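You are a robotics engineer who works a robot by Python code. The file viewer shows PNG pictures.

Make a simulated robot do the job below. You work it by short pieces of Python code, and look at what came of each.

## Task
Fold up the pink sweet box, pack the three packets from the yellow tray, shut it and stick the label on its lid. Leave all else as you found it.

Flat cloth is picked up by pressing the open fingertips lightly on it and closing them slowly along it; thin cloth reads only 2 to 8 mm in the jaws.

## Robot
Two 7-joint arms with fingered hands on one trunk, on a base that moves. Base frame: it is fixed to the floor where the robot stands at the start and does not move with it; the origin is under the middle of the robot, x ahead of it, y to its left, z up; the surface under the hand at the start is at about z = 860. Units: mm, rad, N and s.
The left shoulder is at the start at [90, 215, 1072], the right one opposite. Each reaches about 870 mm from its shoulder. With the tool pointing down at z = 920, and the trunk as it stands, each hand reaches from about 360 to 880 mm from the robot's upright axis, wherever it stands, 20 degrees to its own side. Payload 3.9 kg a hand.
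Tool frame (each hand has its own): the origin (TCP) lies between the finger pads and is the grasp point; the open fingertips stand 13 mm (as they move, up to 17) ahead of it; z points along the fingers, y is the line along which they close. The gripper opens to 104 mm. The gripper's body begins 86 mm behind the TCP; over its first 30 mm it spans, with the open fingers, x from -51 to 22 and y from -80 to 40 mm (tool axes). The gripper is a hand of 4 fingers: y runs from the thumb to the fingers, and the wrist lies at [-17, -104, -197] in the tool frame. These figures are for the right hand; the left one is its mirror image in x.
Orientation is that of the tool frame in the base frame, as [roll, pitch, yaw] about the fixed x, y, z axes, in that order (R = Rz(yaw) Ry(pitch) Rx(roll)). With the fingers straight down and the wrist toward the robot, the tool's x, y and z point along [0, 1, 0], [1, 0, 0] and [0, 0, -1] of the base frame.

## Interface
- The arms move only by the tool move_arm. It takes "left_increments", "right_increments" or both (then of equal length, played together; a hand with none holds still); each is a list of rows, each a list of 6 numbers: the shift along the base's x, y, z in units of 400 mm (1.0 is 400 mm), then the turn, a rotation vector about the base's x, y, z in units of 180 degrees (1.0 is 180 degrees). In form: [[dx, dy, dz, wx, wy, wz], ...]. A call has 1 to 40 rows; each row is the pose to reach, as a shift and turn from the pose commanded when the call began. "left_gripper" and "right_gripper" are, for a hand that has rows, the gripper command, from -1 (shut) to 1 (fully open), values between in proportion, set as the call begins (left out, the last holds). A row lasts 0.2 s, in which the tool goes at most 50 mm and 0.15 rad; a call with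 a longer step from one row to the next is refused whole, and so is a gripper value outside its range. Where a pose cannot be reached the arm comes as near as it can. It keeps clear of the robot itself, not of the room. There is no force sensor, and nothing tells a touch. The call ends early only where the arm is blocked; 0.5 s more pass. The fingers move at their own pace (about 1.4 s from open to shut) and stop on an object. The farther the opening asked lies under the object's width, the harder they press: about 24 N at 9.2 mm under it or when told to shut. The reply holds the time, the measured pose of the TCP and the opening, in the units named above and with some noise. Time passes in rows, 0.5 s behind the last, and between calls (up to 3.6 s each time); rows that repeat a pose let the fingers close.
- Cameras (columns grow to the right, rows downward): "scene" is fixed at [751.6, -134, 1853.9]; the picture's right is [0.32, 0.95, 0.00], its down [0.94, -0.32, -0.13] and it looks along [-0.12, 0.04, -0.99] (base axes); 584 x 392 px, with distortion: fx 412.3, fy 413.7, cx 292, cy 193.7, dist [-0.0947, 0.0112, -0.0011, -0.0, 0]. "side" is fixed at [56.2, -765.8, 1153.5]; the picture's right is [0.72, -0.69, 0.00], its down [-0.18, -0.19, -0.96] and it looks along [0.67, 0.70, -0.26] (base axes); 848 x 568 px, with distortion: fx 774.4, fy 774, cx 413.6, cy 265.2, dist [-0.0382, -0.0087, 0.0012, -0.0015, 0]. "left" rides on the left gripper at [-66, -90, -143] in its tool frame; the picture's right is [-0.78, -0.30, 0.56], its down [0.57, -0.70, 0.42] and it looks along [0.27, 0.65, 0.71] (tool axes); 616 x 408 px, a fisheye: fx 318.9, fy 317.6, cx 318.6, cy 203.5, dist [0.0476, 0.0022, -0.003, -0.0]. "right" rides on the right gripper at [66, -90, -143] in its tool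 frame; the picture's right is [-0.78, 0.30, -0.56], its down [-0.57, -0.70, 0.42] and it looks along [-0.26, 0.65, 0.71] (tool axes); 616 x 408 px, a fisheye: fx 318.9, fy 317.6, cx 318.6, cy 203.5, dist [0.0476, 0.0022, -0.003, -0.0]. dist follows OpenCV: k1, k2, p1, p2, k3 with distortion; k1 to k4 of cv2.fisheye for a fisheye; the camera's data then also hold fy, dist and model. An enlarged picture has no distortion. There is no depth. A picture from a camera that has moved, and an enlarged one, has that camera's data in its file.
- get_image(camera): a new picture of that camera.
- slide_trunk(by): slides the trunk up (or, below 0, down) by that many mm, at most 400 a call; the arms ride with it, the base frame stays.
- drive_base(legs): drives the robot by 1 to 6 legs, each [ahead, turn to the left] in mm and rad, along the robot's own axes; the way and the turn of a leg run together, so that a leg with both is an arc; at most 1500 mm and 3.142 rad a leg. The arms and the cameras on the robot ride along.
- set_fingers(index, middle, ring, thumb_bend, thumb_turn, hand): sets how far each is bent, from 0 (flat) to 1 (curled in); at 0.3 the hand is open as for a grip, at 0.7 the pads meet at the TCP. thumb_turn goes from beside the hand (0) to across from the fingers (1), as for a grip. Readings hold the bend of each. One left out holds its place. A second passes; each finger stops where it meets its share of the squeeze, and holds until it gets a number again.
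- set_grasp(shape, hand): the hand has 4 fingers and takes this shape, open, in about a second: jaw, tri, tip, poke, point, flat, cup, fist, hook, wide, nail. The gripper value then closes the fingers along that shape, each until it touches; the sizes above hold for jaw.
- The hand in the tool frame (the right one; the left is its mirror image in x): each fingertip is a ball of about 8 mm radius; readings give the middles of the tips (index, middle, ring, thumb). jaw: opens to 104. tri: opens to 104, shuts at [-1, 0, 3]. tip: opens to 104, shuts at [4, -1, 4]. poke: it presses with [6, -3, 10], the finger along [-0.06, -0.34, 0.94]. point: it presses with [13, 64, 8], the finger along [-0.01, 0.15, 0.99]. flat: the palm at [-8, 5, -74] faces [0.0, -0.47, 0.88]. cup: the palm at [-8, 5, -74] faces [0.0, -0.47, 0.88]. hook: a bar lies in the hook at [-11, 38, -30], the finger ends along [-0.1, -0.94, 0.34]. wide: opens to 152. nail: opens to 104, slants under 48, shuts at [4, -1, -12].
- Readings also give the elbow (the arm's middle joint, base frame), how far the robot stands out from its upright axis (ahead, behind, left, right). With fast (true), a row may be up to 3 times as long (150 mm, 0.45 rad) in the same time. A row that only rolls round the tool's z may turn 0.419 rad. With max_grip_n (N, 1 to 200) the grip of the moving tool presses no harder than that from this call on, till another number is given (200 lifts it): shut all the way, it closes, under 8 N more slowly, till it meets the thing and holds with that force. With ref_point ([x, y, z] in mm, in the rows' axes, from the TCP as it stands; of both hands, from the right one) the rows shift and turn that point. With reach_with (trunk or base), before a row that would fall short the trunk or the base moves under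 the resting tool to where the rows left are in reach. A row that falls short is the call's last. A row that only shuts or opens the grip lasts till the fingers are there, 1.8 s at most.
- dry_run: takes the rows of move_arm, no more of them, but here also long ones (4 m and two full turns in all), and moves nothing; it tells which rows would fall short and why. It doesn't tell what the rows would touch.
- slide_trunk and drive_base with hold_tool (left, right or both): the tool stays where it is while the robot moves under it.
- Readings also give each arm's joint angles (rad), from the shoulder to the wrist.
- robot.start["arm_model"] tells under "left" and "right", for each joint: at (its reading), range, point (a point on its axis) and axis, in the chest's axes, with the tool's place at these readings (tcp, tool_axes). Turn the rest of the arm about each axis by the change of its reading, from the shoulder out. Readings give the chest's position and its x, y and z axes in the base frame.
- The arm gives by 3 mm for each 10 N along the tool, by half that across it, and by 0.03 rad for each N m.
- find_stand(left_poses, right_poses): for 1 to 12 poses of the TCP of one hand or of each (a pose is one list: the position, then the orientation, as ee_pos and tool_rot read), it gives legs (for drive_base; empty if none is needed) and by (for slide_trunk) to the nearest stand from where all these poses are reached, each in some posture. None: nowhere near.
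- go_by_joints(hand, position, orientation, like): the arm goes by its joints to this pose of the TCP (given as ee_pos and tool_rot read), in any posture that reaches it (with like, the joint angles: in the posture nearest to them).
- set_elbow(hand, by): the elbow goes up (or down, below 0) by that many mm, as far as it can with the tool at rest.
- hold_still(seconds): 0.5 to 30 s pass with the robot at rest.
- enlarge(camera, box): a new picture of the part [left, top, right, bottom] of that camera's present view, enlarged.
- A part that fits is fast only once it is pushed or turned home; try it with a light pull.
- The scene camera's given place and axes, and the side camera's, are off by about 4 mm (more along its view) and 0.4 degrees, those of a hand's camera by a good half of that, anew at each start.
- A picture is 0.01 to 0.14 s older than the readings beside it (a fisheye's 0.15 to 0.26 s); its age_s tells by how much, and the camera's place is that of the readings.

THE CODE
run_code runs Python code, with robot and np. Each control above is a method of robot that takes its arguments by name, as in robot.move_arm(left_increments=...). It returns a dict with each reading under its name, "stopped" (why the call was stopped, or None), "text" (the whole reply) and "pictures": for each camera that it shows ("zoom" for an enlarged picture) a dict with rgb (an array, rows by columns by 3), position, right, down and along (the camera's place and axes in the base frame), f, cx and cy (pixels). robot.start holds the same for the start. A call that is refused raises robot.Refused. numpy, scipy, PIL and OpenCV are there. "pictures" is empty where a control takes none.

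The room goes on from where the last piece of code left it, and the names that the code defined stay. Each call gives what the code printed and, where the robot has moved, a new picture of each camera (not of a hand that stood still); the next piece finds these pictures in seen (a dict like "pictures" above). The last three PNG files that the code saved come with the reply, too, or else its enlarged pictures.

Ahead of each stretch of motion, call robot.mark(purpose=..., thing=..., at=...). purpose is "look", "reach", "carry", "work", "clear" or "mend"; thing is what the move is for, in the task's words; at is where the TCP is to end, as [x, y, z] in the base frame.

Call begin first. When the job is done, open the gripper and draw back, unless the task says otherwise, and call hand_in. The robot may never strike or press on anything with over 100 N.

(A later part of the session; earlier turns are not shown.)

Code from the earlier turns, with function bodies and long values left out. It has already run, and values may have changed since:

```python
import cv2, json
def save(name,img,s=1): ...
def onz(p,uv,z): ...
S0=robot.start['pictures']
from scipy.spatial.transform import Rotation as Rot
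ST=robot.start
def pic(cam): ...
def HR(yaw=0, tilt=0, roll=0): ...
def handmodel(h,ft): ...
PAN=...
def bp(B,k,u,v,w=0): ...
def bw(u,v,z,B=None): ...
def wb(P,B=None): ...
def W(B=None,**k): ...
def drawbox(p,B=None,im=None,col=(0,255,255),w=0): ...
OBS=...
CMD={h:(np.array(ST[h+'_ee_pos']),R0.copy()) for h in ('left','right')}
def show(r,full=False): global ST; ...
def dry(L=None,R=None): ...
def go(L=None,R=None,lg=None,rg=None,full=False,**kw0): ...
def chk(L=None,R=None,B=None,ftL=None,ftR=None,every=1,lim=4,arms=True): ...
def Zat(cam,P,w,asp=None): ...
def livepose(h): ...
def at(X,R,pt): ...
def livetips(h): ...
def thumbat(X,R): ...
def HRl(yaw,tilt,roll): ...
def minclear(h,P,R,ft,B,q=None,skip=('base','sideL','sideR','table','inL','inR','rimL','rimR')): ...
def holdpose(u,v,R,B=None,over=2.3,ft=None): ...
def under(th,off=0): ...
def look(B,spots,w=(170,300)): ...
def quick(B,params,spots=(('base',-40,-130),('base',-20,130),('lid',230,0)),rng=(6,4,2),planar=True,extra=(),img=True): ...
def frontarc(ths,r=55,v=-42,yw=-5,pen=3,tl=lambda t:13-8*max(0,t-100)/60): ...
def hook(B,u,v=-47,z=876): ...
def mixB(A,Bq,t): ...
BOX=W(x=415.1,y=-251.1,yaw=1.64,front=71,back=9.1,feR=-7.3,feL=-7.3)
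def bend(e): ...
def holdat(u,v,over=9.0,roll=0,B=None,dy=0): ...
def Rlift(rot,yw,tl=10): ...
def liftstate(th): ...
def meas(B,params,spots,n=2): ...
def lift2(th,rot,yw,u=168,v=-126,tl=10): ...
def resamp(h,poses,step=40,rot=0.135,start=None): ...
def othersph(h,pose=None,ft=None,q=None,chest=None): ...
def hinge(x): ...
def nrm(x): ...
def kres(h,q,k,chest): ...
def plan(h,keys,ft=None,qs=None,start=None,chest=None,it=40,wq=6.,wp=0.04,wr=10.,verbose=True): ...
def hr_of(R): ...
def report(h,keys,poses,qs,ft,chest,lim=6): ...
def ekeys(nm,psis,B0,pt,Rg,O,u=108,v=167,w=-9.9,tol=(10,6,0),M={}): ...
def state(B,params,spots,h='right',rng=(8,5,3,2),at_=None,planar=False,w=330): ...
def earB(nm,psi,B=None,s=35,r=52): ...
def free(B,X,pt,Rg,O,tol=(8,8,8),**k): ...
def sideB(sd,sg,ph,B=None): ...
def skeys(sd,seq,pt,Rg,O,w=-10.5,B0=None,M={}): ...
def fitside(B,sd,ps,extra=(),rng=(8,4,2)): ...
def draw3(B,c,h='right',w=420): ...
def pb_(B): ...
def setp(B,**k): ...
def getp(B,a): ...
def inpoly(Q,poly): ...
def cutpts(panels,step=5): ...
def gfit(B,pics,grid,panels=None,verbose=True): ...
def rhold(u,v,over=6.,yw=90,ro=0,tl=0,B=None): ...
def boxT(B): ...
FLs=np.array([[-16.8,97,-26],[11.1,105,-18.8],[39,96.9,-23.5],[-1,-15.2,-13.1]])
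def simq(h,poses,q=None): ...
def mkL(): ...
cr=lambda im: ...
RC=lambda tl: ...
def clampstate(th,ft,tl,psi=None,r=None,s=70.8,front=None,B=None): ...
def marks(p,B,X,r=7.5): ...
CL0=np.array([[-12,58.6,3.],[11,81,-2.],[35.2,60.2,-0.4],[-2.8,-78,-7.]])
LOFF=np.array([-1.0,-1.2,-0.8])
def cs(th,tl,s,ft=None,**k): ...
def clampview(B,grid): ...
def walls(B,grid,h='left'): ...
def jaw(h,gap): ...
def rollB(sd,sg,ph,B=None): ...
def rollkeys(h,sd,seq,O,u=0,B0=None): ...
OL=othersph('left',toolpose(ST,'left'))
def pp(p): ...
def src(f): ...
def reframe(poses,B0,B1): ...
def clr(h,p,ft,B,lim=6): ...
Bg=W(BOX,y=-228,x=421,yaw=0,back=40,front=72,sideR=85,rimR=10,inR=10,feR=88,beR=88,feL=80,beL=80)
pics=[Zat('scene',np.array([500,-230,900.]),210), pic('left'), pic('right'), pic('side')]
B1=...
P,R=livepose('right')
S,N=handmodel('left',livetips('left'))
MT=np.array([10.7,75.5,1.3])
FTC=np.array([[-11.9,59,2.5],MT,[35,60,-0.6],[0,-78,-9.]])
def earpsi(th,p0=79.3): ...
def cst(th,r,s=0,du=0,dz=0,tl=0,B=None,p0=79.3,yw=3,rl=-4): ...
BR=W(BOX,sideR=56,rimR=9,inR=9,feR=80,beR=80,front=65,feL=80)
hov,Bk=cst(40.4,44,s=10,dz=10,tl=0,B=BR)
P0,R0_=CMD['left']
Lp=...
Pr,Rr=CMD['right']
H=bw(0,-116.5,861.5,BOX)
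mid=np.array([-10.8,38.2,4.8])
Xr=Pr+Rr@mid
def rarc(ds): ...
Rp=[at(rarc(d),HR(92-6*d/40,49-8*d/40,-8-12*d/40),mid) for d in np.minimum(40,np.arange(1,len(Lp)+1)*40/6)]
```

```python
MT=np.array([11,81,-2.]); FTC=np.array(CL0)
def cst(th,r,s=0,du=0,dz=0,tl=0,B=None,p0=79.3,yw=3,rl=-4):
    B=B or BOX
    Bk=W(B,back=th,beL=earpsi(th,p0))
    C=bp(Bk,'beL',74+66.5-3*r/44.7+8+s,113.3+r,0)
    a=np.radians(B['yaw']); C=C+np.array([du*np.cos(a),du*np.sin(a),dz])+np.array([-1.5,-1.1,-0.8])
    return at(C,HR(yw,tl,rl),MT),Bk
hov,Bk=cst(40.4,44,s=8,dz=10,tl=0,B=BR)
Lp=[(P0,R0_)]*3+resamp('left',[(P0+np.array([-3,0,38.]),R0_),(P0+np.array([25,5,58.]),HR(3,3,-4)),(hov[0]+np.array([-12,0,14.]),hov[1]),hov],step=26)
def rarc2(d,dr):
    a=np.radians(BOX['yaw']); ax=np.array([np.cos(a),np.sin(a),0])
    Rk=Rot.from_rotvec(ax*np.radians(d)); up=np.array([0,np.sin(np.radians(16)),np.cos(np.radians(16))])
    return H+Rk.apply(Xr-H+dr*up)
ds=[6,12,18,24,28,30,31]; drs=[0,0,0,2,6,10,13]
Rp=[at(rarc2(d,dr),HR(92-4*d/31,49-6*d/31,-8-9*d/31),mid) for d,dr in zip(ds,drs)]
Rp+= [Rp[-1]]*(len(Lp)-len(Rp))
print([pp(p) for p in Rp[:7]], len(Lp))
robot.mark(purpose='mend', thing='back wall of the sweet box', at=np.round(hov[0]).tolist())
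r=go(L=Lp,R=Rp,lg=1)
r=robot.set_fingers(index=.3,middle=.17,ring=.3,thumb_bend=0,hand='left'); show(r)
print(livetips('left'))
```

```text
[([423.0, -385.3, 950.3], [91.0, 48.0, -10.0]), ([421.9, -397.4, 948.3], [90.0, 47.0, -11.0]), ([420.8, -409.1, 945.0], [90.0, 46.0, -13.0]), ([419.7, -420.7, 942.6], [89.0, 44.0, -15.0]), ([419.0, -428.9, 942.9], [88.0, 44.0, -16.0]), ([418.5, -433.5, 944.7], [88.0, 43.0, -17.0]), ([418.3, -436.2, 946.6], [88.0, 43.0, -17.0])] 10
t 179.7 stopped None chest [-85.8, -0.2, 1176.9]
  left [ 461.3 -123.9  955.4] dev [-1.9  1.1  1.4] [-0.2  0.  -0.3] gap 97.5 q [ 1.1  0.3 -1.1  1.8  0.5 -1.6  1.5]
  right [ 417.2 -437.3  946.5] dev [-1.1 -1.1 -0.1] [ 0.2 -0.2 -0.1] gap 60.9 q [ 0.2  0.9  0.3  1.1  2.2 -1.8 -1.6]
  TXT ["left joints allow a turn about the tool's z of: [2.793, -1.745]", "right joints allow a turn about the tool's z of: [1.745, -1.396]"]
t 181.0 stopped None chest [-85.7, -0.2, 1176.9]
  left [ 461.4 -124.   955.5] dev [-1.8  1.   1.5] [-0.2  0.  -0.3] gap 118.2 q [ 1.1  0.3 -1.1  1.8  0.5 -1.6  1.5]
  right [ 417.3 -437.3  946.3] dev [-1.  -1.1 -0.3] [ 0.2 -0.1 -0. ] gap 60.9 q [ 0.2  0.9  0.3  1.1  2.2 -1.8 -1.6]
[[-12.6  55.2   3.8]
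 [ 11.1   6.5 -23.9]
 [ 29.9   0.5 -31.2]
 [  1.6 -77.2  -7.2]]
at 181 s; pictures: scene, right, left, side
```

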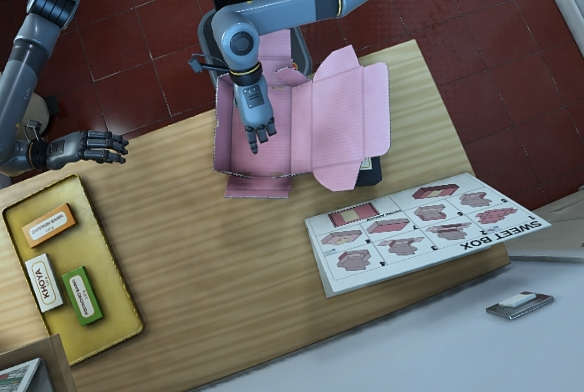

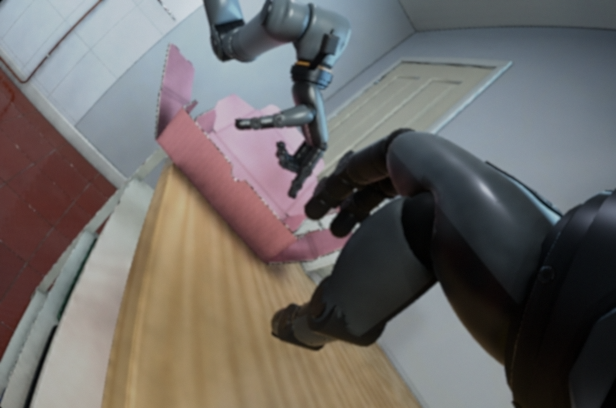

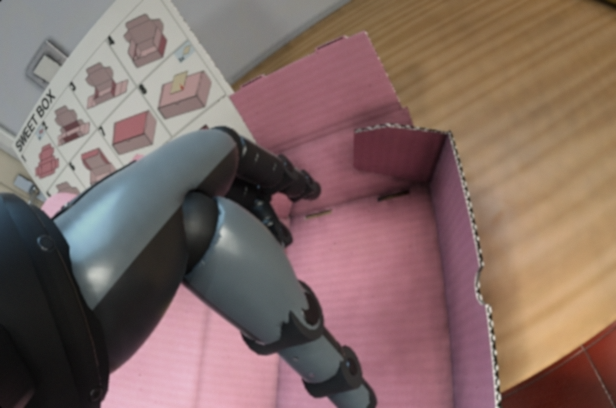

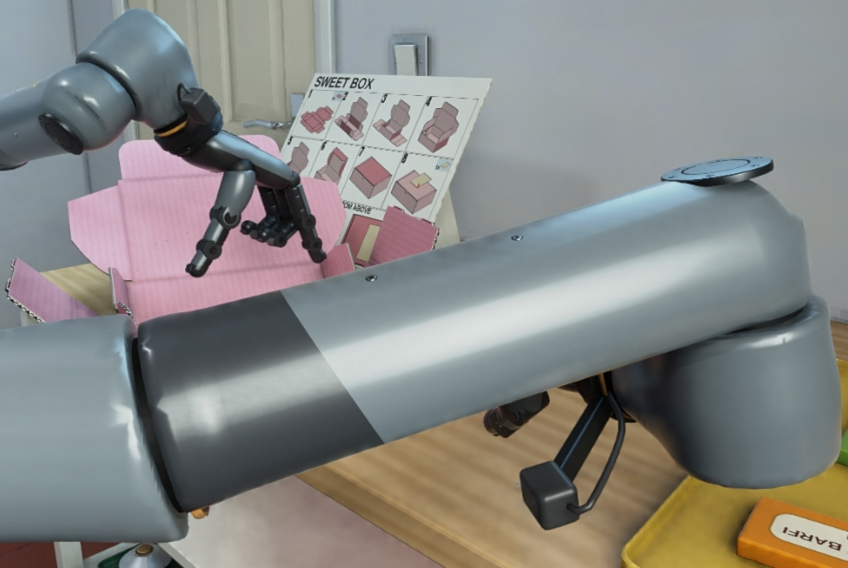

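```python
ps=pic('scene')
for px in [(232,172),(292,172),(233,85),(292,86),(262,128)]:
    print(px, onz(ps,px,861.5))
zs=Zat('scene',np.array([450,-20,900.]),230)
save('a.png',zs['rgb'],1.6)
zd=Zat('side',np.array([470,0,950.]),380); save('b.png',zd['rgb'])
print(ST['left_bend'])
```

```text
(232, 172) [[ 530.2 -202.5  861.5]]
(292, 172) [[578.3 -63.7 861.5]]
(233, 85) [[ 318.4 -131.7  861.5]]
(292, 86) [[370.    8.6 861.5]]
(262, 128) [[449.3 -97.8 861.5]]
[0.33, 0.79, 0.81, 0.03, 0.98]
at 181 s; pictures: a.png, b.png
```

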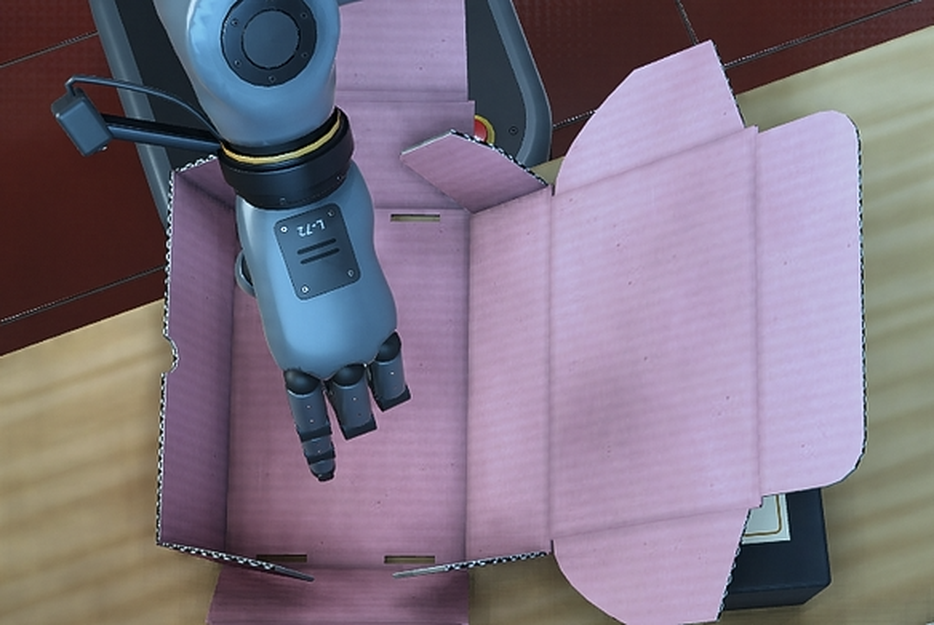

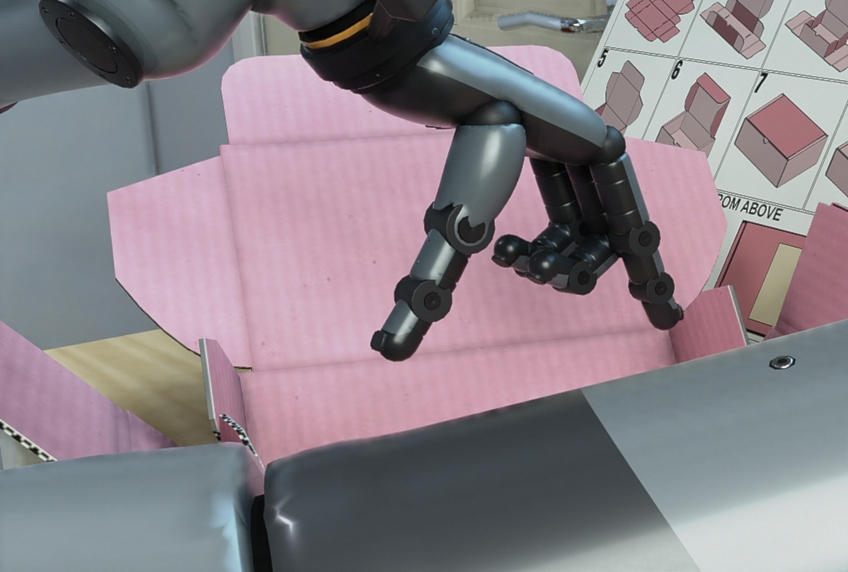

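```python
Bg=W(BOX,x=449,y=-98,yaw=71,back=42,front=65,sideR=50,rimR=9,inR=9,feR=78,beR=78,feL=110,beL=115,sideL=46,lid=0)
pics=[zs, zd, pic('left'), pic('right')]
B1=gfit(Bg,pics[:2],[{'x':(12,3),'y':(14,2),'yaw':(6,1.5)},{'back':(10,2),'lid':(4,2)},{'front':(12,2)},{'sideR':(10,2),'phiR':(10,2)},{'sideL':(8,2)},{'feL':(30,3)},{'beL':(30,3)},{'feR':(14,2)},{'beR':(14,2)}])
save('a.png',drawbox(zs,B1),1.6); save('b.png',drawbox(pics[2],B1),1.5)
s0=S0['scene'] if 'scene' in S0 else S0
a=s0['rgb'][130:200,320:400]; b=ps['rgb'][130:200,320:400]
save('c.png',np.hstack([a,b]),6)
print(OBS)
```

```text
gfit {'x': 449.4, 'y': -102.8, 'yaw': 69.7, 'back': 43.1, 'lid': -0.8, 'front': 67.1, 'sideR': 56.0, 'phiR': 10.8, 'sideL': 45.3, 'feL': 85.6, 'beL': 115.0, 'feR': 78.3, 'beR': 77.6} 415
{'table': (array([ 688. , -242.2,  845. ]), array([[ 1., -0.,  0.],
       [ 0.,  1.,  0.],
       [ 0.,  0.,  1.]]), array([325., 700.,  15.])), 'block': (array([609.5,  77. , 896.5]), array([[ 1. ,  0.2,  0. ],
       [-0.2,  1. ,  0. ],
       [ 0. ,  0. ,  1. ]]), array([54. , 59. , 36.5])), 'label': (array([555.,  90., 935.]), array([[ 1. ,  0.2,  0. ],
       [-0.2,  1. ,  0. ],
       [ 0. ,  0. ,  1. ]]), array([55., 36.,  2.])), 'tray': (array([ 635., -645.,  870.]), array([[ 1. , -0.1,  0. ],
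       [ 0.1,  1. ,  0. ],
       [ 0. ,  0. ,  1. ]]), array([200., 112.,  11.])), 'green': (array([ 700., -628.,  877.]), array([[ 1. , -0.1,  0. ],
       [ 0.1,  1. ,  0. ],
       [ 0. ,  0. ,  1. ]]), array([64., 29., 15.])), 'white': (array([ 640., -710.,  877.]), array([[ 1. , -0.1,  0. ],
       [ 0.1,  1. ,  0. ],
       [ 0. ,  0. ,  1. ]]), array([64., 29., 15.])), 'orange': (array([ 513., -663.,  877.]), array([[ 0.2,  1. ,  0. ],
       [-1. ,  0.2,  0. ],
       [ 0. ,  0. ,  1. ]]), array([64., 29., 15.])), 'card': (array([775.,  85., 990.]), array([[ 0.9,  0. ,  0.5],
       [-0. ,  1. , -0. ],
       [-0.5,  0. ,  0.9]]), array([  3., 160., 150.]))}
at 181 s; pictures: a.png, b.png, c.png
```

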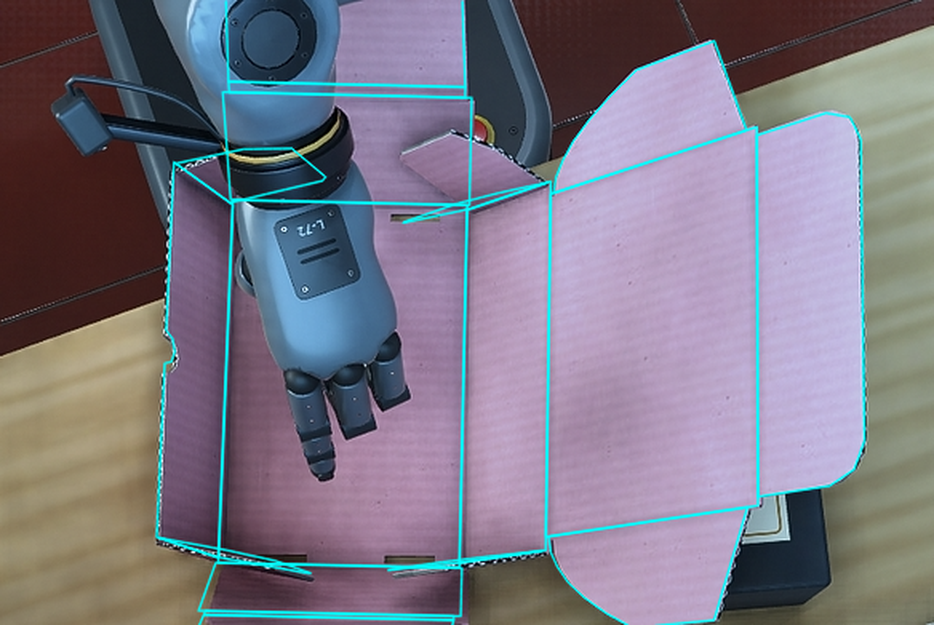

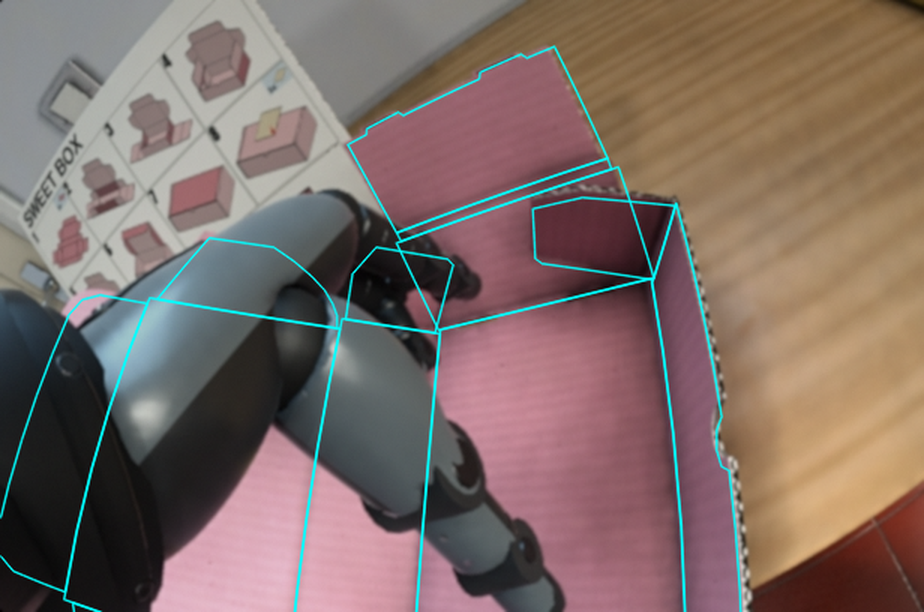

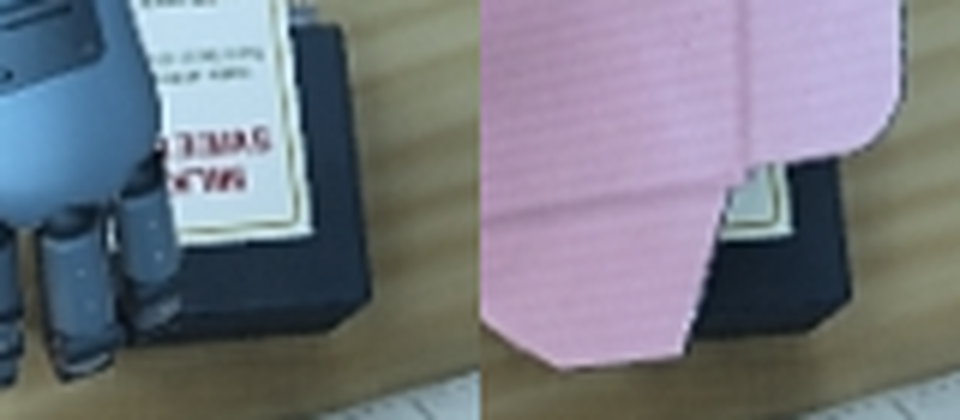

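```python
Bg=W(B1,beL=50,feL=60,sideR=50,rimR=9,inR=9,x=450.5,y=-100.5,yaw=70)
z2=Zat('side',np.array([330,-60,930.]),260); z3=Zat('scene',np.array([330,-60,920.]),130); pr=pic('right'); z4=Zat('right',np.array([330,-60,920.]),170)
B2=gfit(Bg,[zs,zd,z2,z3],[{'beL':(24,3)},{'feL':(30,3)},{'x':(4,1),'y':(4,1),'yaw':(2,.5)},{'back':(6,2),'lid':(4,2)},{'front':(8,2)},{'sideR':(8,2),'phiR':(10,2)},{'sideL':(8,2),'phiL':(8,2)},{'feR':(8,2)},{'beR':(8,2)}])
save('a.png',drawbox(z2,B2)); save('b.png',drawbox(z3,B2),1.5); save('c.png',drawbox(z4,B2),1.3)
```

```text
gfit {'beL': 67.2, 'feL': 93.8, 'x': 450.6, 'y': -101.4, 'yaw': 69.6, 'back': 45.5, 'lid': -2.9, 'front': 65.3, 'sideR': 54.8, 'phiR': 13.2, 'sideL': 45.3, 'phiL': 3.1, 'feR': 78.8, 'beR': 78.3} 543
at 181 s; pictures: a.png, b.png, c.png
```

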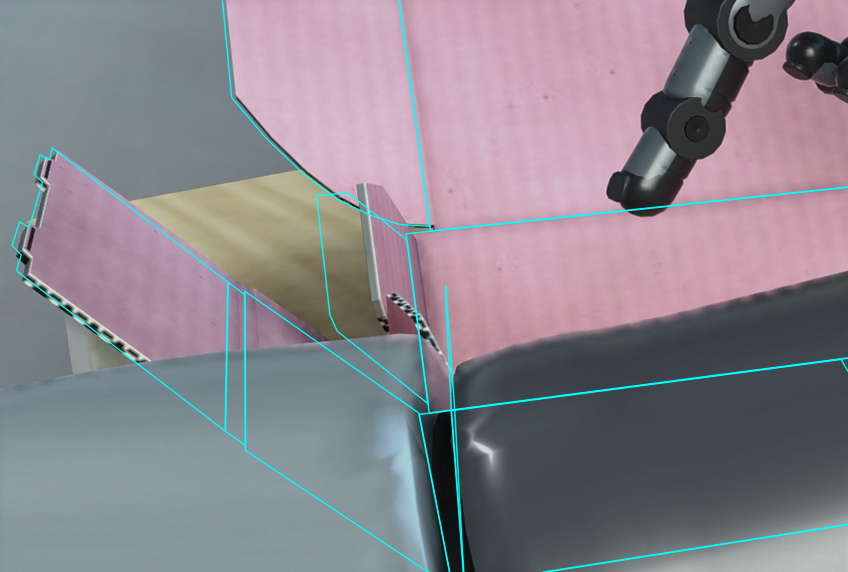

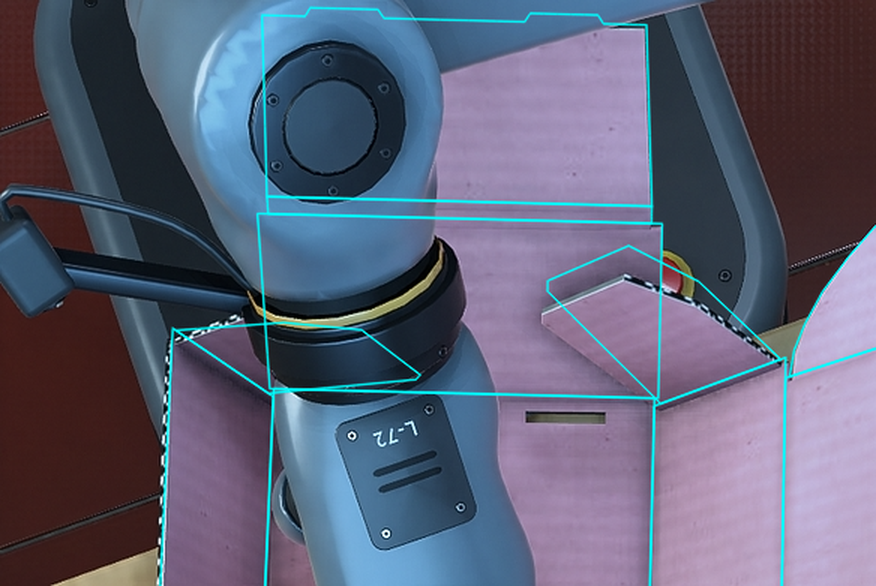

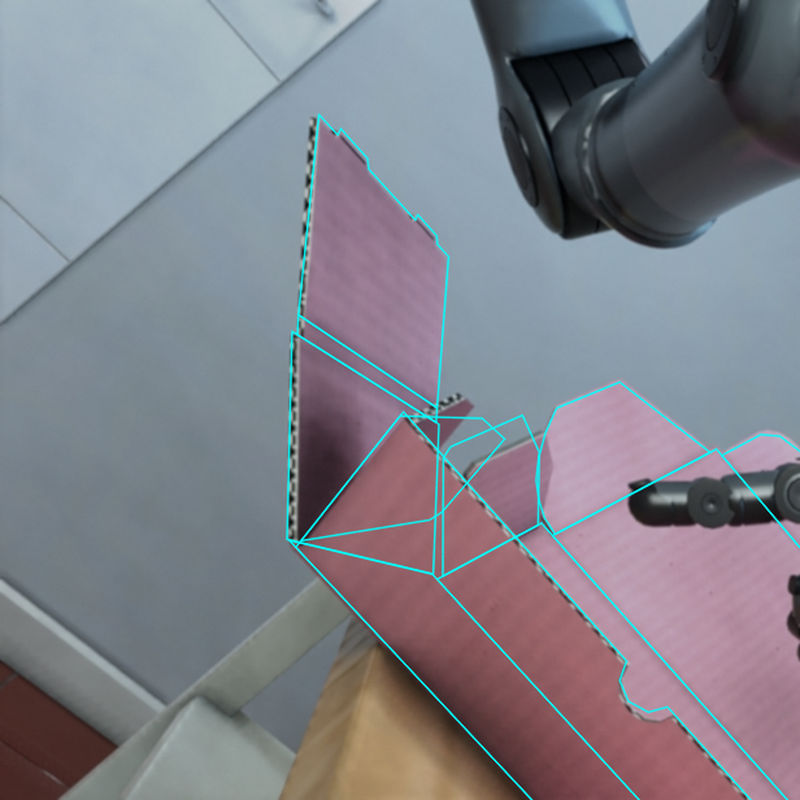

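```python
BOX.update(dict(x=450.6,y=-101.4,yaw=69.6,back=44.5,lid=-2,front=65.3,sideR=54.8,rimR=6.6,inR=6.6,sideL=45.3,rimL=1.6,inL=1.6,feR=78.5,beR=78.3,feL=77.5,beL=77.5))
print('FLs',FLs)
def boxpts(B,n=7,panels=None):
    out=[];names=[]
    for k,(par,o,ax,poly) in PAN.items():
        if panels and k not in panels: continue
        poly=np.array(poly,float); lo=poly.min(0); hi=poly.max(0)
        pts=[a+(b-a)*t for a,b in zip(poly,np.roll(poly,-1,0)) for t in np.linspace(0,1,n)[:-1]]
        g=[(a,b) for a in np.linspace(lo[0],hi[0],n+3) for b in np.linspace(lo[1],hi[1],n+3) if cv2.pointPolygonTest(poly.astype(np.float32),(float(a),float(b)),False)>0]
        T=boxT(B)[k]
        q=np.array(pts+[np.array(x) for x in g])
        for x in q: out.append(bp(B,k,x[0],x[1],0)); names.append(k)
    return np.array(out),names
print(type(boxT(BOX)['lid']), boxT(BOX)['lid'])
```

```text
FLs [[-16.8  97.  -26. ]
 [ 11.1 105.  -18.8]
 [ 39.   96.9 -23.5]
 [ -1.  -15.2 -13.1]]
<class 'tuple'> (array([[ 0.3, -0.9, -0.2],
       [ 0.7,  0.3, -0.6],
       [ 0.7,  0. ,  0.7]]), array([456.8, -84.7, 813.3]))
at 181 s; pictures: none, as the robot has not moved
```

```python
def boxpts(B,n=7):
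    out=[];names=[];T=boxT(B)
    for k,(par,o,ax,poly) in PAN.items():
        poly=np.array(poly,float); lo=poly.min(0); hi=poly.max(0)
        pts=[a+(b-a)*t for a,b in zip(poly,np.roll(poly,-1,0)) for t in np.linspace(0,1,n)[:-1]]
        g=[np.array((a,b)) for a in np.linspace(lo[0],hi[0],n+8) for b in np.linspace(lo[1],hi[1],n+8) if cv2.pointPolygonTest(poly.astype(np.float32),(float(a),float(b)),False)>0]
        q=np.array(pts+g); q=np.c_[q,np.zeros(len(q))]
        out.append(q@T[k][0].T+T[k][1]); names+=[k]*len(q)
    return np.vstack(out),names
def boxobs(B,skip=('table',),lim=40):
    X,N=boxpts(B); s=[]
    for k,(c,R,h) in OBS.items():
        if k in skip: continue
        d=np.linalg.norm(np.maximum(np.abs((X-c)@R)-h,0),axis=1); i=d.argmin()
        if d[i]<lim: s.append(f'{N[i]}/{k}:{d[i]:.0f}')
    return ' '.join(s)
import cv2
print(np.abs(boxpts(BOX)[0][0]-bp(BOX,'base',-74,-116.5,0)).max(), boxobs(BOX))
BT=W(BOX,x=432,y=-255,yaw=0,back=40)
def sm(t): t=np.clip(t,0,1); return t*t*(3-2*t)
ts=np.linspace(0,1,17)[1:]
Bd=[]
for t in ts:
    a=sm(t/0.75*0.9+0.1*t) if False else sm(min(1,t/0.8)); b=sm((t-0.15)/0.85); c=sm((t-0.6)/0.4)
    Bd.append(W(BOX,x=BOX['x']+(432-BOX['x'])*b,y=BOX['y']+(-255-BOX['y'])*a,yaw=BOX['yaw']*(1-b),back=44.5-4.5*min(1,t*5),front=65.3+(91-65.3)*c))
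VP=-38
def fpose(B,tl,h=45,dz=0): return at(bp(B,'front',-74-h,VP,0)+np.array([0,0,dz]),HR(B['yaw'],tl,0),np.array([0,0,3.]))
Rd=[fpose(B,14-(B['front']-65.3)*0.8,dz=-1.5*sm((B['front']-65.3)/8)) for B in Bd]
for B,p in zip(Bd,Rd): print(round(B['x']),round(B['y']),round(B['yaw']),round(B['front']),pp(p),boxobs(B))
g0=fpose(BOX,14)
up=-g0[1][:,2]
Ra=resamp('right',[(CMD['right'][0]+np.array([10,50,25.]),HR(84,34,-12)),(g0[0]+np.array([-8,-75,70.]),HR(74,20,-3)),(g0[0]+up*42,g0[1]),g0],step=32)
print([pp(p) for p in Ra])
FLAT=np.array([FLs[0],FLs[1],FLs[2],[-42,20,-45.]])
Lw=(np.array([415,40,1040.]),HR(-75,0,0))
La=resamp('left',[(CMD['left'][0]+np.array([-4,4,45.]),HR(-3,0,-3)),(np.array([440,-50,1030.]),HR(-35,0,0)),Lw],step=32,rot=0.13)
print([pp(p) for p in La])
n=max(len(La),len(Ra)); print(len(La),len(Ra))
chk(L=La,R=[CMD['right']]*2+Ra,B=BOX,ftL=livetips('left'),ftR=jaw('right',60),lim=10)
print([clr('left',Lw,FLAT,B,25) for B in Bd])
```

```text
2.842170943040401e-14 lid/block:7 lid/label:15
451 -104 70 65 ([453.6, -205.0, 905.3], [70.0, 14.0, 0.0]) lid/block:6 lid/label:14
451 -111 70 65 ([453.6, -212.4, 905.3], [70.0, 14.0, 0.0]) lid/block:8 lid/label:15
450 -123 69 65 ([452.8, -223.7, 905.3], [69.0, 14.0, 0.0]) lid/block:12 lid/label:17
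450 -137 67 65 ([448.2, -238.0, 905.3], [67.0, 14.0, -0.0]) lid/block:20 lid/label:24
449 -153 63 65 ([440.1, -254.0, 905.3], [63.0, 14.0, 0.0]) lid/block:29 lid/label:31
447 -171 58 65 ([429.3, -270.3, 905.3], [58.0, 14.0, 0.0]) lid/block:38 lid/label:37
446 -189 51 65 ([416.5, -285.6, 905.3], [51.0, 14.0, 0.0]) wingL/label:39
444 -206 44 65 ([402.7, -298.6, 905.3], [44.0, 14.0, 0.0]) wingL/label:37
442 -222 36 65 ([388.9, -308.5, 905.3], [36.0, 14.0, -0.0]) 
440 -236 29 66 ([376.0, -314.3, 905.4], [29.0, 14.0, -0.0]) 
438 -247 21 68 ([366.6, -315.3, 905.8], [21.0, 11.0, 0.0]) 
436 -253 15 73 ([361.0, -311.9, 906.1], [15.0, 7.0, 0.0]) 
434 -255 9 79 ([358.5, -305.0, 907.2], [9.0, 3.0, -0.0]) 
433 -255 4 85 ([358.2, -298.4, 907.8], [4.0, -2.0, -0.0]) 
432 -255 1 89 ([358.7, -294.4, 908.0], [1.0, -5.0, 0.0]) 
432 -255 0 91 ([359.1, -293.0, 908.0], [0.0, -7.0, 0.0]) 
[([423.8, -408.7, 960.3], [86.0, 38.0, -14.0]), ([429.1, -380.6, 971.7], [83.0, 33.0, -11.0]), ([434.1, -349.8, 972.8], [80.0, 29.0, -9.0]), ([439.0, -319.0, 973.9], [77.0, 26.0, -6.0]), ([443.9, -288.2, 974.9], [75.0, 21.0, -4.0]), ([446.9, -258.9, 967.1], [73.0, 18.0, -2.0]), ([448.8, -230.5, 954.4], [71.0, 16.0, -1.0]), ([451.0, -209.4, 935.6], [70.0, 14.0, 0.0]), ([453.6, -202.3, 905.3], [70.0, 14.0, 0.0])]
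[([460.5, -122.4, 983.3], [-1.0, 0.0, -3.0]), ([457.2, -113.9, 1002.1], [-6.0, 0.0, -3.0]), ([453.1, -98.7, 1008.7], [-13.0, 0.0, -2.0]), ([449.0, -83.4, 1015.4], [-20.0, 0.0, -1.0]), ([444.9, -68.2, 1022.0], [-27.0, 0.0, -1.0]), ([440.8, -53.0, 1028.7], [-34.0, 0.0, -0.0]), ([436.5, -37.5, 1031.4], [-41.0, -0.0, 0.0]), ([432.2, -22.0, 1033.1], [-47.0, -0.0, 0.0]), ([427.9, -6.5, 1034.8], [-54.0, -0.0, 0.0]), ([423.6, 9.0, 1036.6], [-61.0, -0.0, 0.0]), ([419.3, 24.5, 1038.3], [-68.0, -0.0, 0.0]), ([415.0, 40.0, 1040.0], [-75.0, -0.0, 0.0])]
12 9
0  |L  |R  
1  |L  |R  
2  |L  |R  
3  |L  |R  
4  |L  |R  
5  |L  |R  
6  |L  |R  
7  |L  |R  
8  |L  |R  
9  |L  |R  
10  |L  |R  
11  |L  |R  
q end [ 0.9  0.9 -0.6  2.1  1.5 -1.4 -0.1] [ 0.3  1.  -0.2  1.9  1.6 -1.1 -0.7]
['', '', '', '', '', '', '', '', '', '', '', '', '', '', '', '']
at 181 s; pictures: scene, side
```

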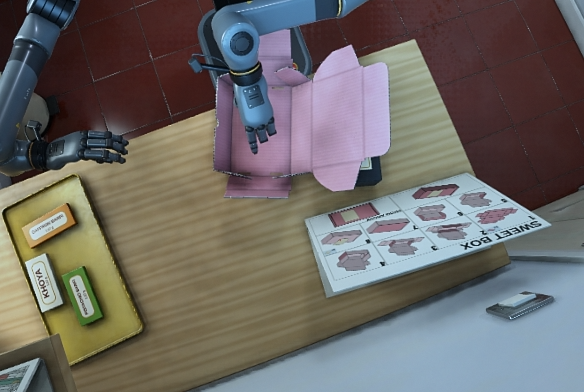

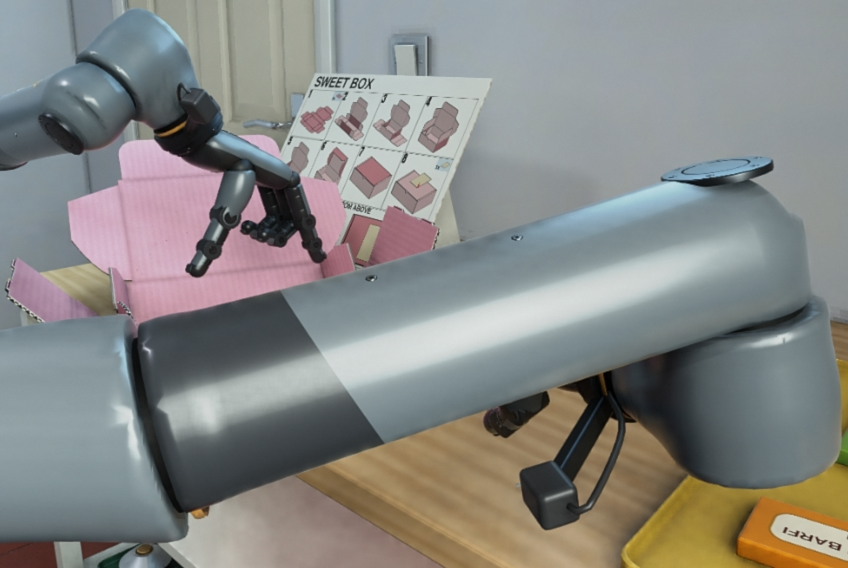

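```python
Ra2=[CMD['right']]*2+Ra
Ra2=resamp('right',Ra,step=26)
print(len(Ra2),len(La))
robot.mark(purpose='mend', thing='sweet box, by its front wall', at=np.round(g0[0]).tolist())
r=go(L=La,R=Ra2)
r=robot.set_grasp(shape='flat',hand='left'); show(r)
print(livetips('left'), ST['left_bend'])
zs=Zat('scene',np.array([450,-150,900.]),170); pr=pic('right')
P,R=livepose('right'); X=[P+R@t for t in livetips('right')]
save('a.png',marks(zs,BOX,X),1.5); save('b.png',marks(pr,BOX,X),1.5)
```

```text
11 12
t 183.9 stopped None chest [-86.1, -0.1, 1178.4]
  left [ 414.    41.1 1038.5] dev [-1.   1.1 -1.5] [-0.4 -0.3 -0.1] gap 118.7 q [ 0.9  0.9 -0.6  2.1  1.5 -1.3 -0.1]
  right [ 454.2 -202.1  904.9] dev [ 0.6  0.2 -0.4] [ 0.2 -0.   0.1] gap 60.9 q [ 0.3  1.  -0.3  1.9  1.7 -1.1 -0.7]
  TXT ["left joints allow a turn about the tool's z of: [2.967, -3.491]", "right joints allow a turn about the tool's z of: [2.269, -2.618]"]
t 184.8 stopped None chest [-85.8, -0.4, 1178.4]
  left [ 414.9   39.6 1039.6] dev [-0.1 -0.4 -0.4] [-0.1 -0.1  0.1] gap 0.3 q [ 0.9  0.9 -0.6  2.1  1.5 -1.3 -0.1]
  right [ 454.4 -202.3  904.6] dev [ 0.8  0.  -0.7] [ 0.2 -0.   0.1] gap 60.9 q [ 0.3  1.  -0.3  1.9  1.7 -1.1 -0.7]
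[[-16.6  92.9 -21. ]
 [ 10.4 104.2 -17. ]
 [ 38.2  93.1 -19. ]
 [-51.8  50.3 -45. ]] [0.01, 0.01, 0.04, 0.35, 0.04]
at 185 s; pictures: scene, right, left, side, a.png, b.png
```

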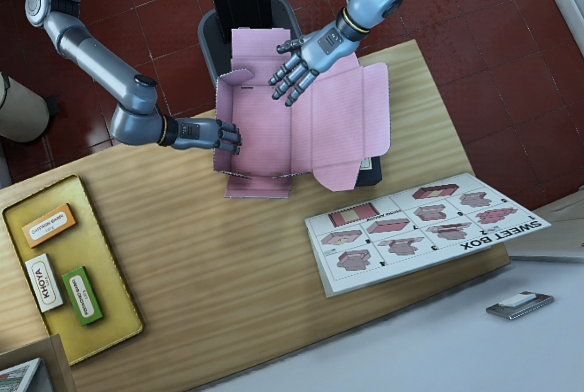

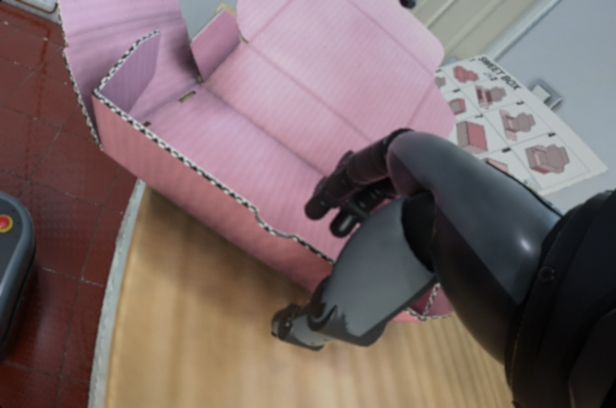

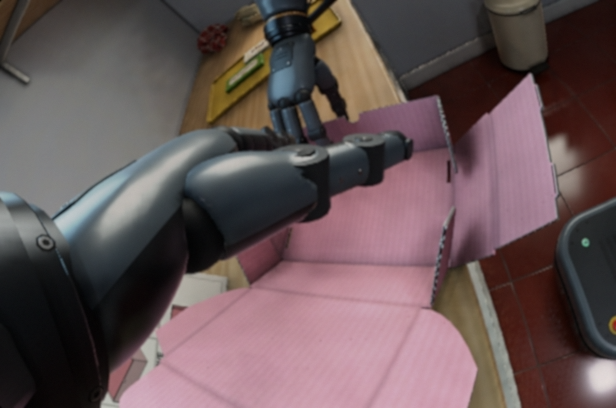

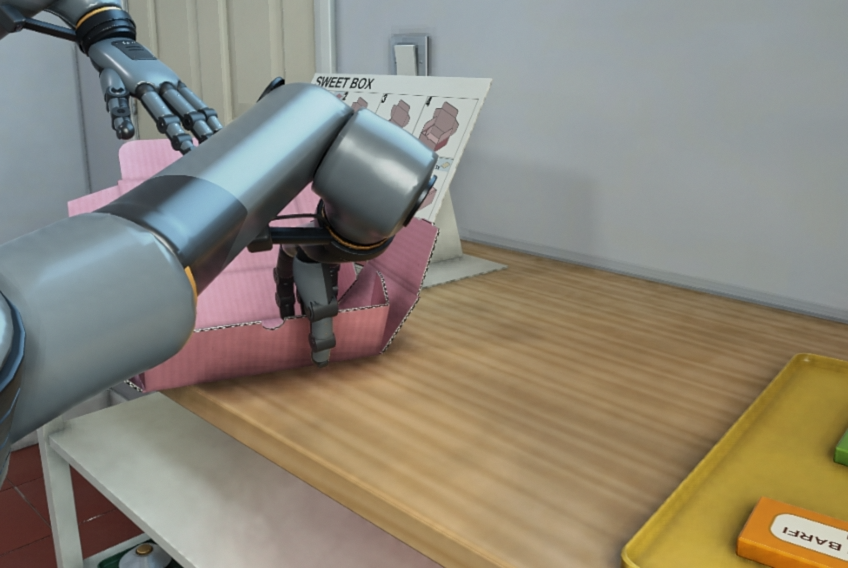

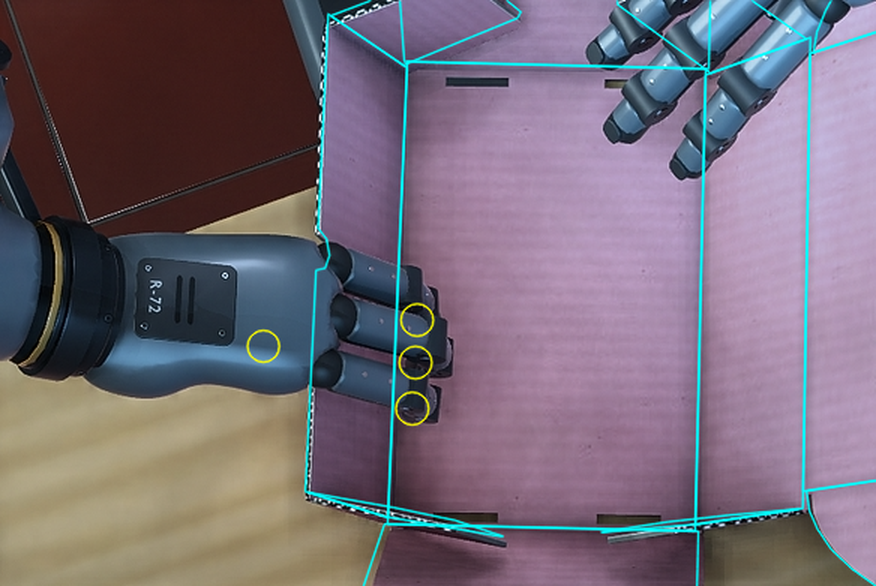

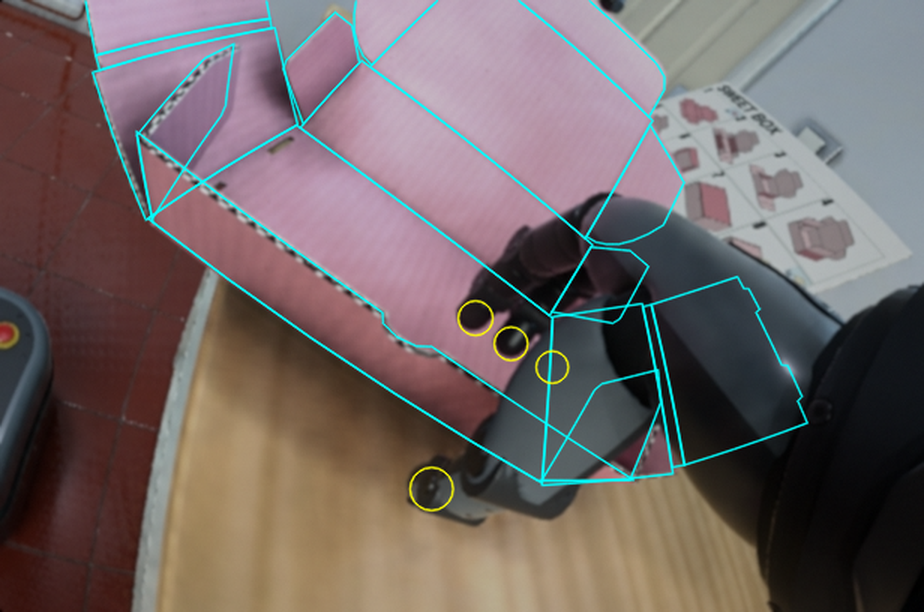

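```python
r=go(R=[CMD['right']],rg=-1)
print(livetips('right'), ST['right_bend'])
zs=Zat('scene',np.array([450,-100,900.]),230); pr=pic('right'); zd=Zat('side',np.array([440,-150,900.]),330)
B2=gfit(BOX,[zs,zd,pr],[{'x':(6,1.5),'y':(6,1.5),'yaw':(3,1)},{'front':(8,2)},{'back':(6,2)}])
save('a.png',drawbox(zs,B2),1.5); save('b.png',drawbox(zd,B2))
```

```text
t 187.6 stopped None chest [-85.9, -0.3, 1178.4]
  left [ 414.9   39.8 1039.6] dev [-0.1 -0.2 -0.4] [-0.2 -0.2  0.1] gap 0.3 q [ 0.9  0.9 -0.6  2.1  1.5 -1.3 -0.1]
  right [ 454.4 -202.1  904.8] dev [ 0.8  0.2 -0.5] [ 0.2 -0.1  0.2] gap 0.0 q [ 0.3  1.  -0.3  1.9  1.7 -1.1 -0.7]
  TXT ["right joints allow a turn about the tool's z of: [2.269, -2.618]"]
[[  6.9   4.5   3.5]
 [-11.2   5.1   2.6]
 [-30.5   5.3   0.6]
 [ -0.2  -8.9   2.2]] [0.7, 0.71, 0.71, 0.69, 1.0]
gfit {'x': 453.8, 'y': -105.9, 'yaw': 69.3, 'front': 68.4, 'back': 44.5} 630
at 188 s; pictures: scene, right, side, a.png, b.png
```

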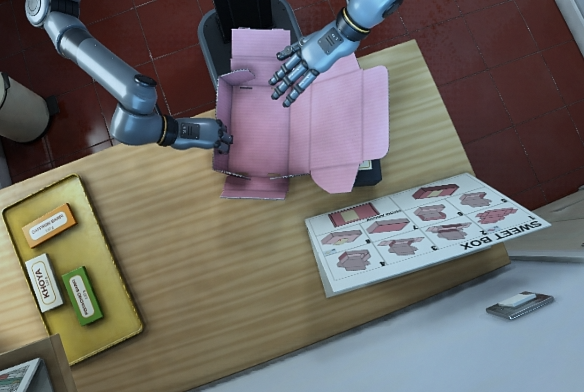

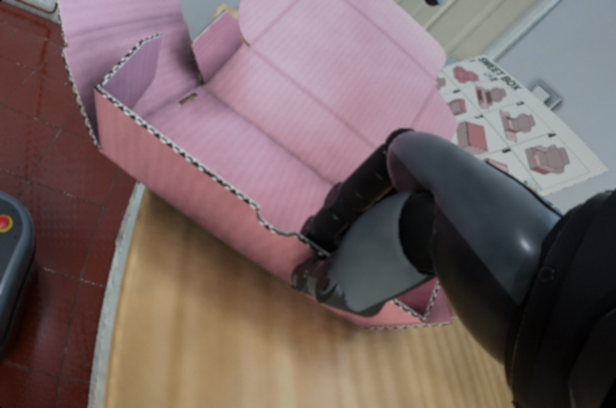

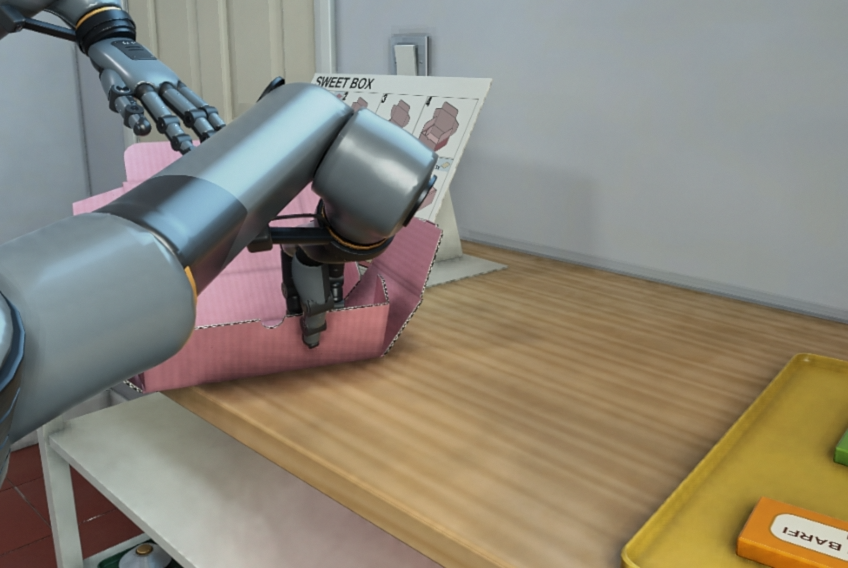

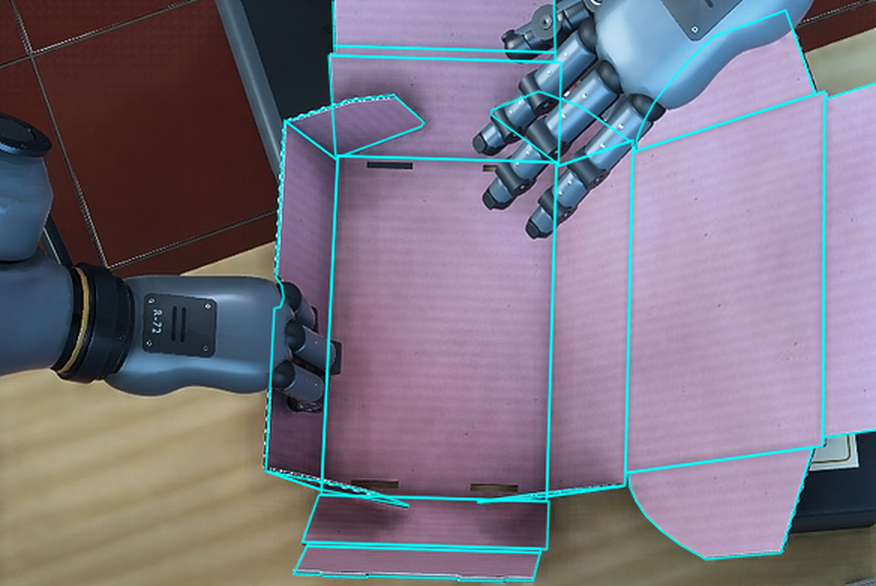

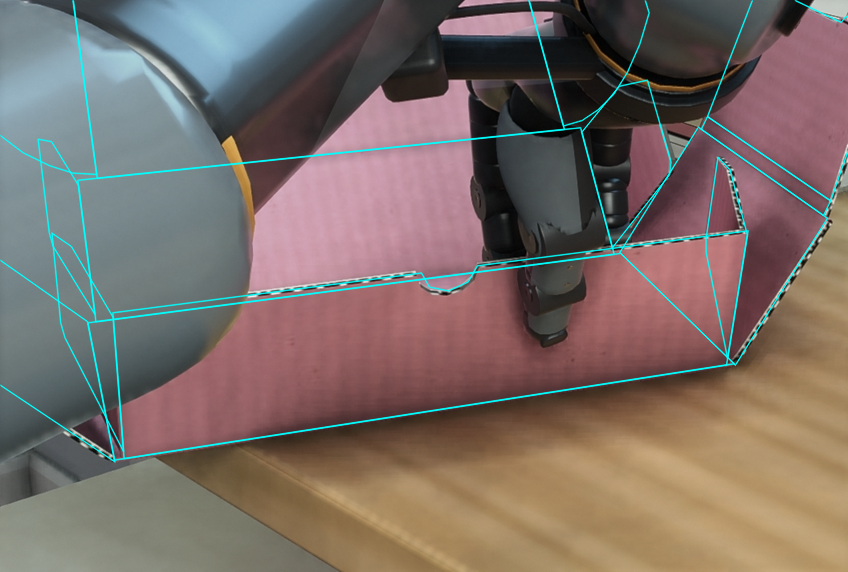

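```python
BOX.update({k:round(float(B2[k]),1) for k in ['x','y','yaw','front','back']})
PT=np.array([0,-2,2.7])
Pc,Rc=CMD['right']; Xp=Pc+Rc@PT
T=boxT(BOX)['front']; loc=T[0].T@(Xp-T[1]); print(loc)
Bd=[]
for t in np.linspace(0,1,17)[1:]:
    a=sm(min(1,t/0.8)); b=sm((t-0.15)/0.85); c=sm((t-0.6)/0.4)
    Bd.append(W(BOX,x=BOX['x']+(442-BOX['x'])*b,y=BOX['y']+(-255-BOX['y'])*a,yaw=BOX['yaw']*(1-b),back=44.5-4.5*min(1,t*5),front=68.4+(91-68.4)*c))
Rd=[at(bp(B,'front',*loc)+np.array([0,0,-1.2*sm((B['front']-68.4)/8)]),HR(B['yaw']+0.3,14-(B['front']-68.4)*1.0,0),PT) for B in Bd]
print([pp(p) for p in Rd[::3]],pp(Rd[-1]))
print([boxobs(B) for B in Bd])
dry(R=Rd)
robot.mark(purpose='mend', thing='sweet box', at=np.round(Rd[-1][0]).tolist())
r=go(R=Rd)
Bg=W(Bd[-1],feL=88,feR=88)
zs=Zat('scene',np.array([520,-250,900.]),260); pr=pic('right'); zd=Zat('side',np.array([470,-250,920.]),450); pl=pic('left')
B2=gfit(Bg,[zs,zd,pr,pl],[{'x':(8,2),'y':(8,2),'yaw':(4,1)},{'front':(10,2)},{'back':(6,2),'lid':(4,2)},{'sideR':(6,2),'phiR':(8,2)},{'sideL':(6,2)},{'beL':(6,2)},{'feL':(8,2)},{'beR':(6,2)},{'feR':(8,2)}])
save('a.png',drawbox(zs,B2),1.6); save('b.png',drawbox(zd,B2)); save('c.png',drawbox(pl,B2),1.4)
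```

```text
[-118.3  -33.9   -1.3]
[([453.6, -204.9, 905.3], [70.0, 14.0, 0.0]), ([448.7, -236.8, 905.3], [67.0, 14.0, 0.0]), ([420.0, -282.3, 905.3], [51.0, 14.0, -0.0]), ([384.0, -309.6, 905.4], [29.0, 14.0, 0.0]), ([369.0, -300.6, 906.6], [9.0, 2.0, -0.0]), ([369.8, -288.9, 907.0], [0.0, -9.0, 0.0])] ([369.8, -288.9, 907.0], [0.0, -9.0, 0.0])
['lid/block:9 lid/label:15', 'lid/block:9 lid/label:16', 'lid/block:13 lid/label:19', 'lid/block:20 lid/label:25', 'lid/block:30 lid/label:32', 'lid/block:38 lid/label:37', 'wingL/label:38', 'wingL/label:35', '', '', '', '', '', '', '', '']
DRY ['every row is in reach']
t 191.3 stopped None chest [-86.1, -0.3, 1178.4]
  left [ 414.7   39.8 1039.6] dev [-0.3 -0.2 -0.4] [-0.1 -0.1  0.1] gap 0.3 q [ 0.9  0.9 -0.6  2.1  1.5 -1.3 -0.1]
  right [ 369.6 -288.7  908.1] dev [-0.2  0.2  1.1] [-0.2 -0.3 -0.1] gap 0.0 q [-0.1  1.2 -0.2  2.4  0.8 -1.4  0.8]
  TXT ["right joints allow a turn about the tool's z of: [1.92, -4.014]"]
gfit {'x': 444.3, 'y': -250.7, 'yaw': 1.7, 'front': 86.5, 'back': 39.6, 'lid': -0.5, 'sideR': 51.2, 'phiR': 15.1, 'sideL': 43.7, 'beL': 76.7, 'feL': 84.5, 'beR': 74.0, 'feR': 81.9} 1098
at 191 s; pictures: scene, right, side, a.png, b.png, c.png
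```

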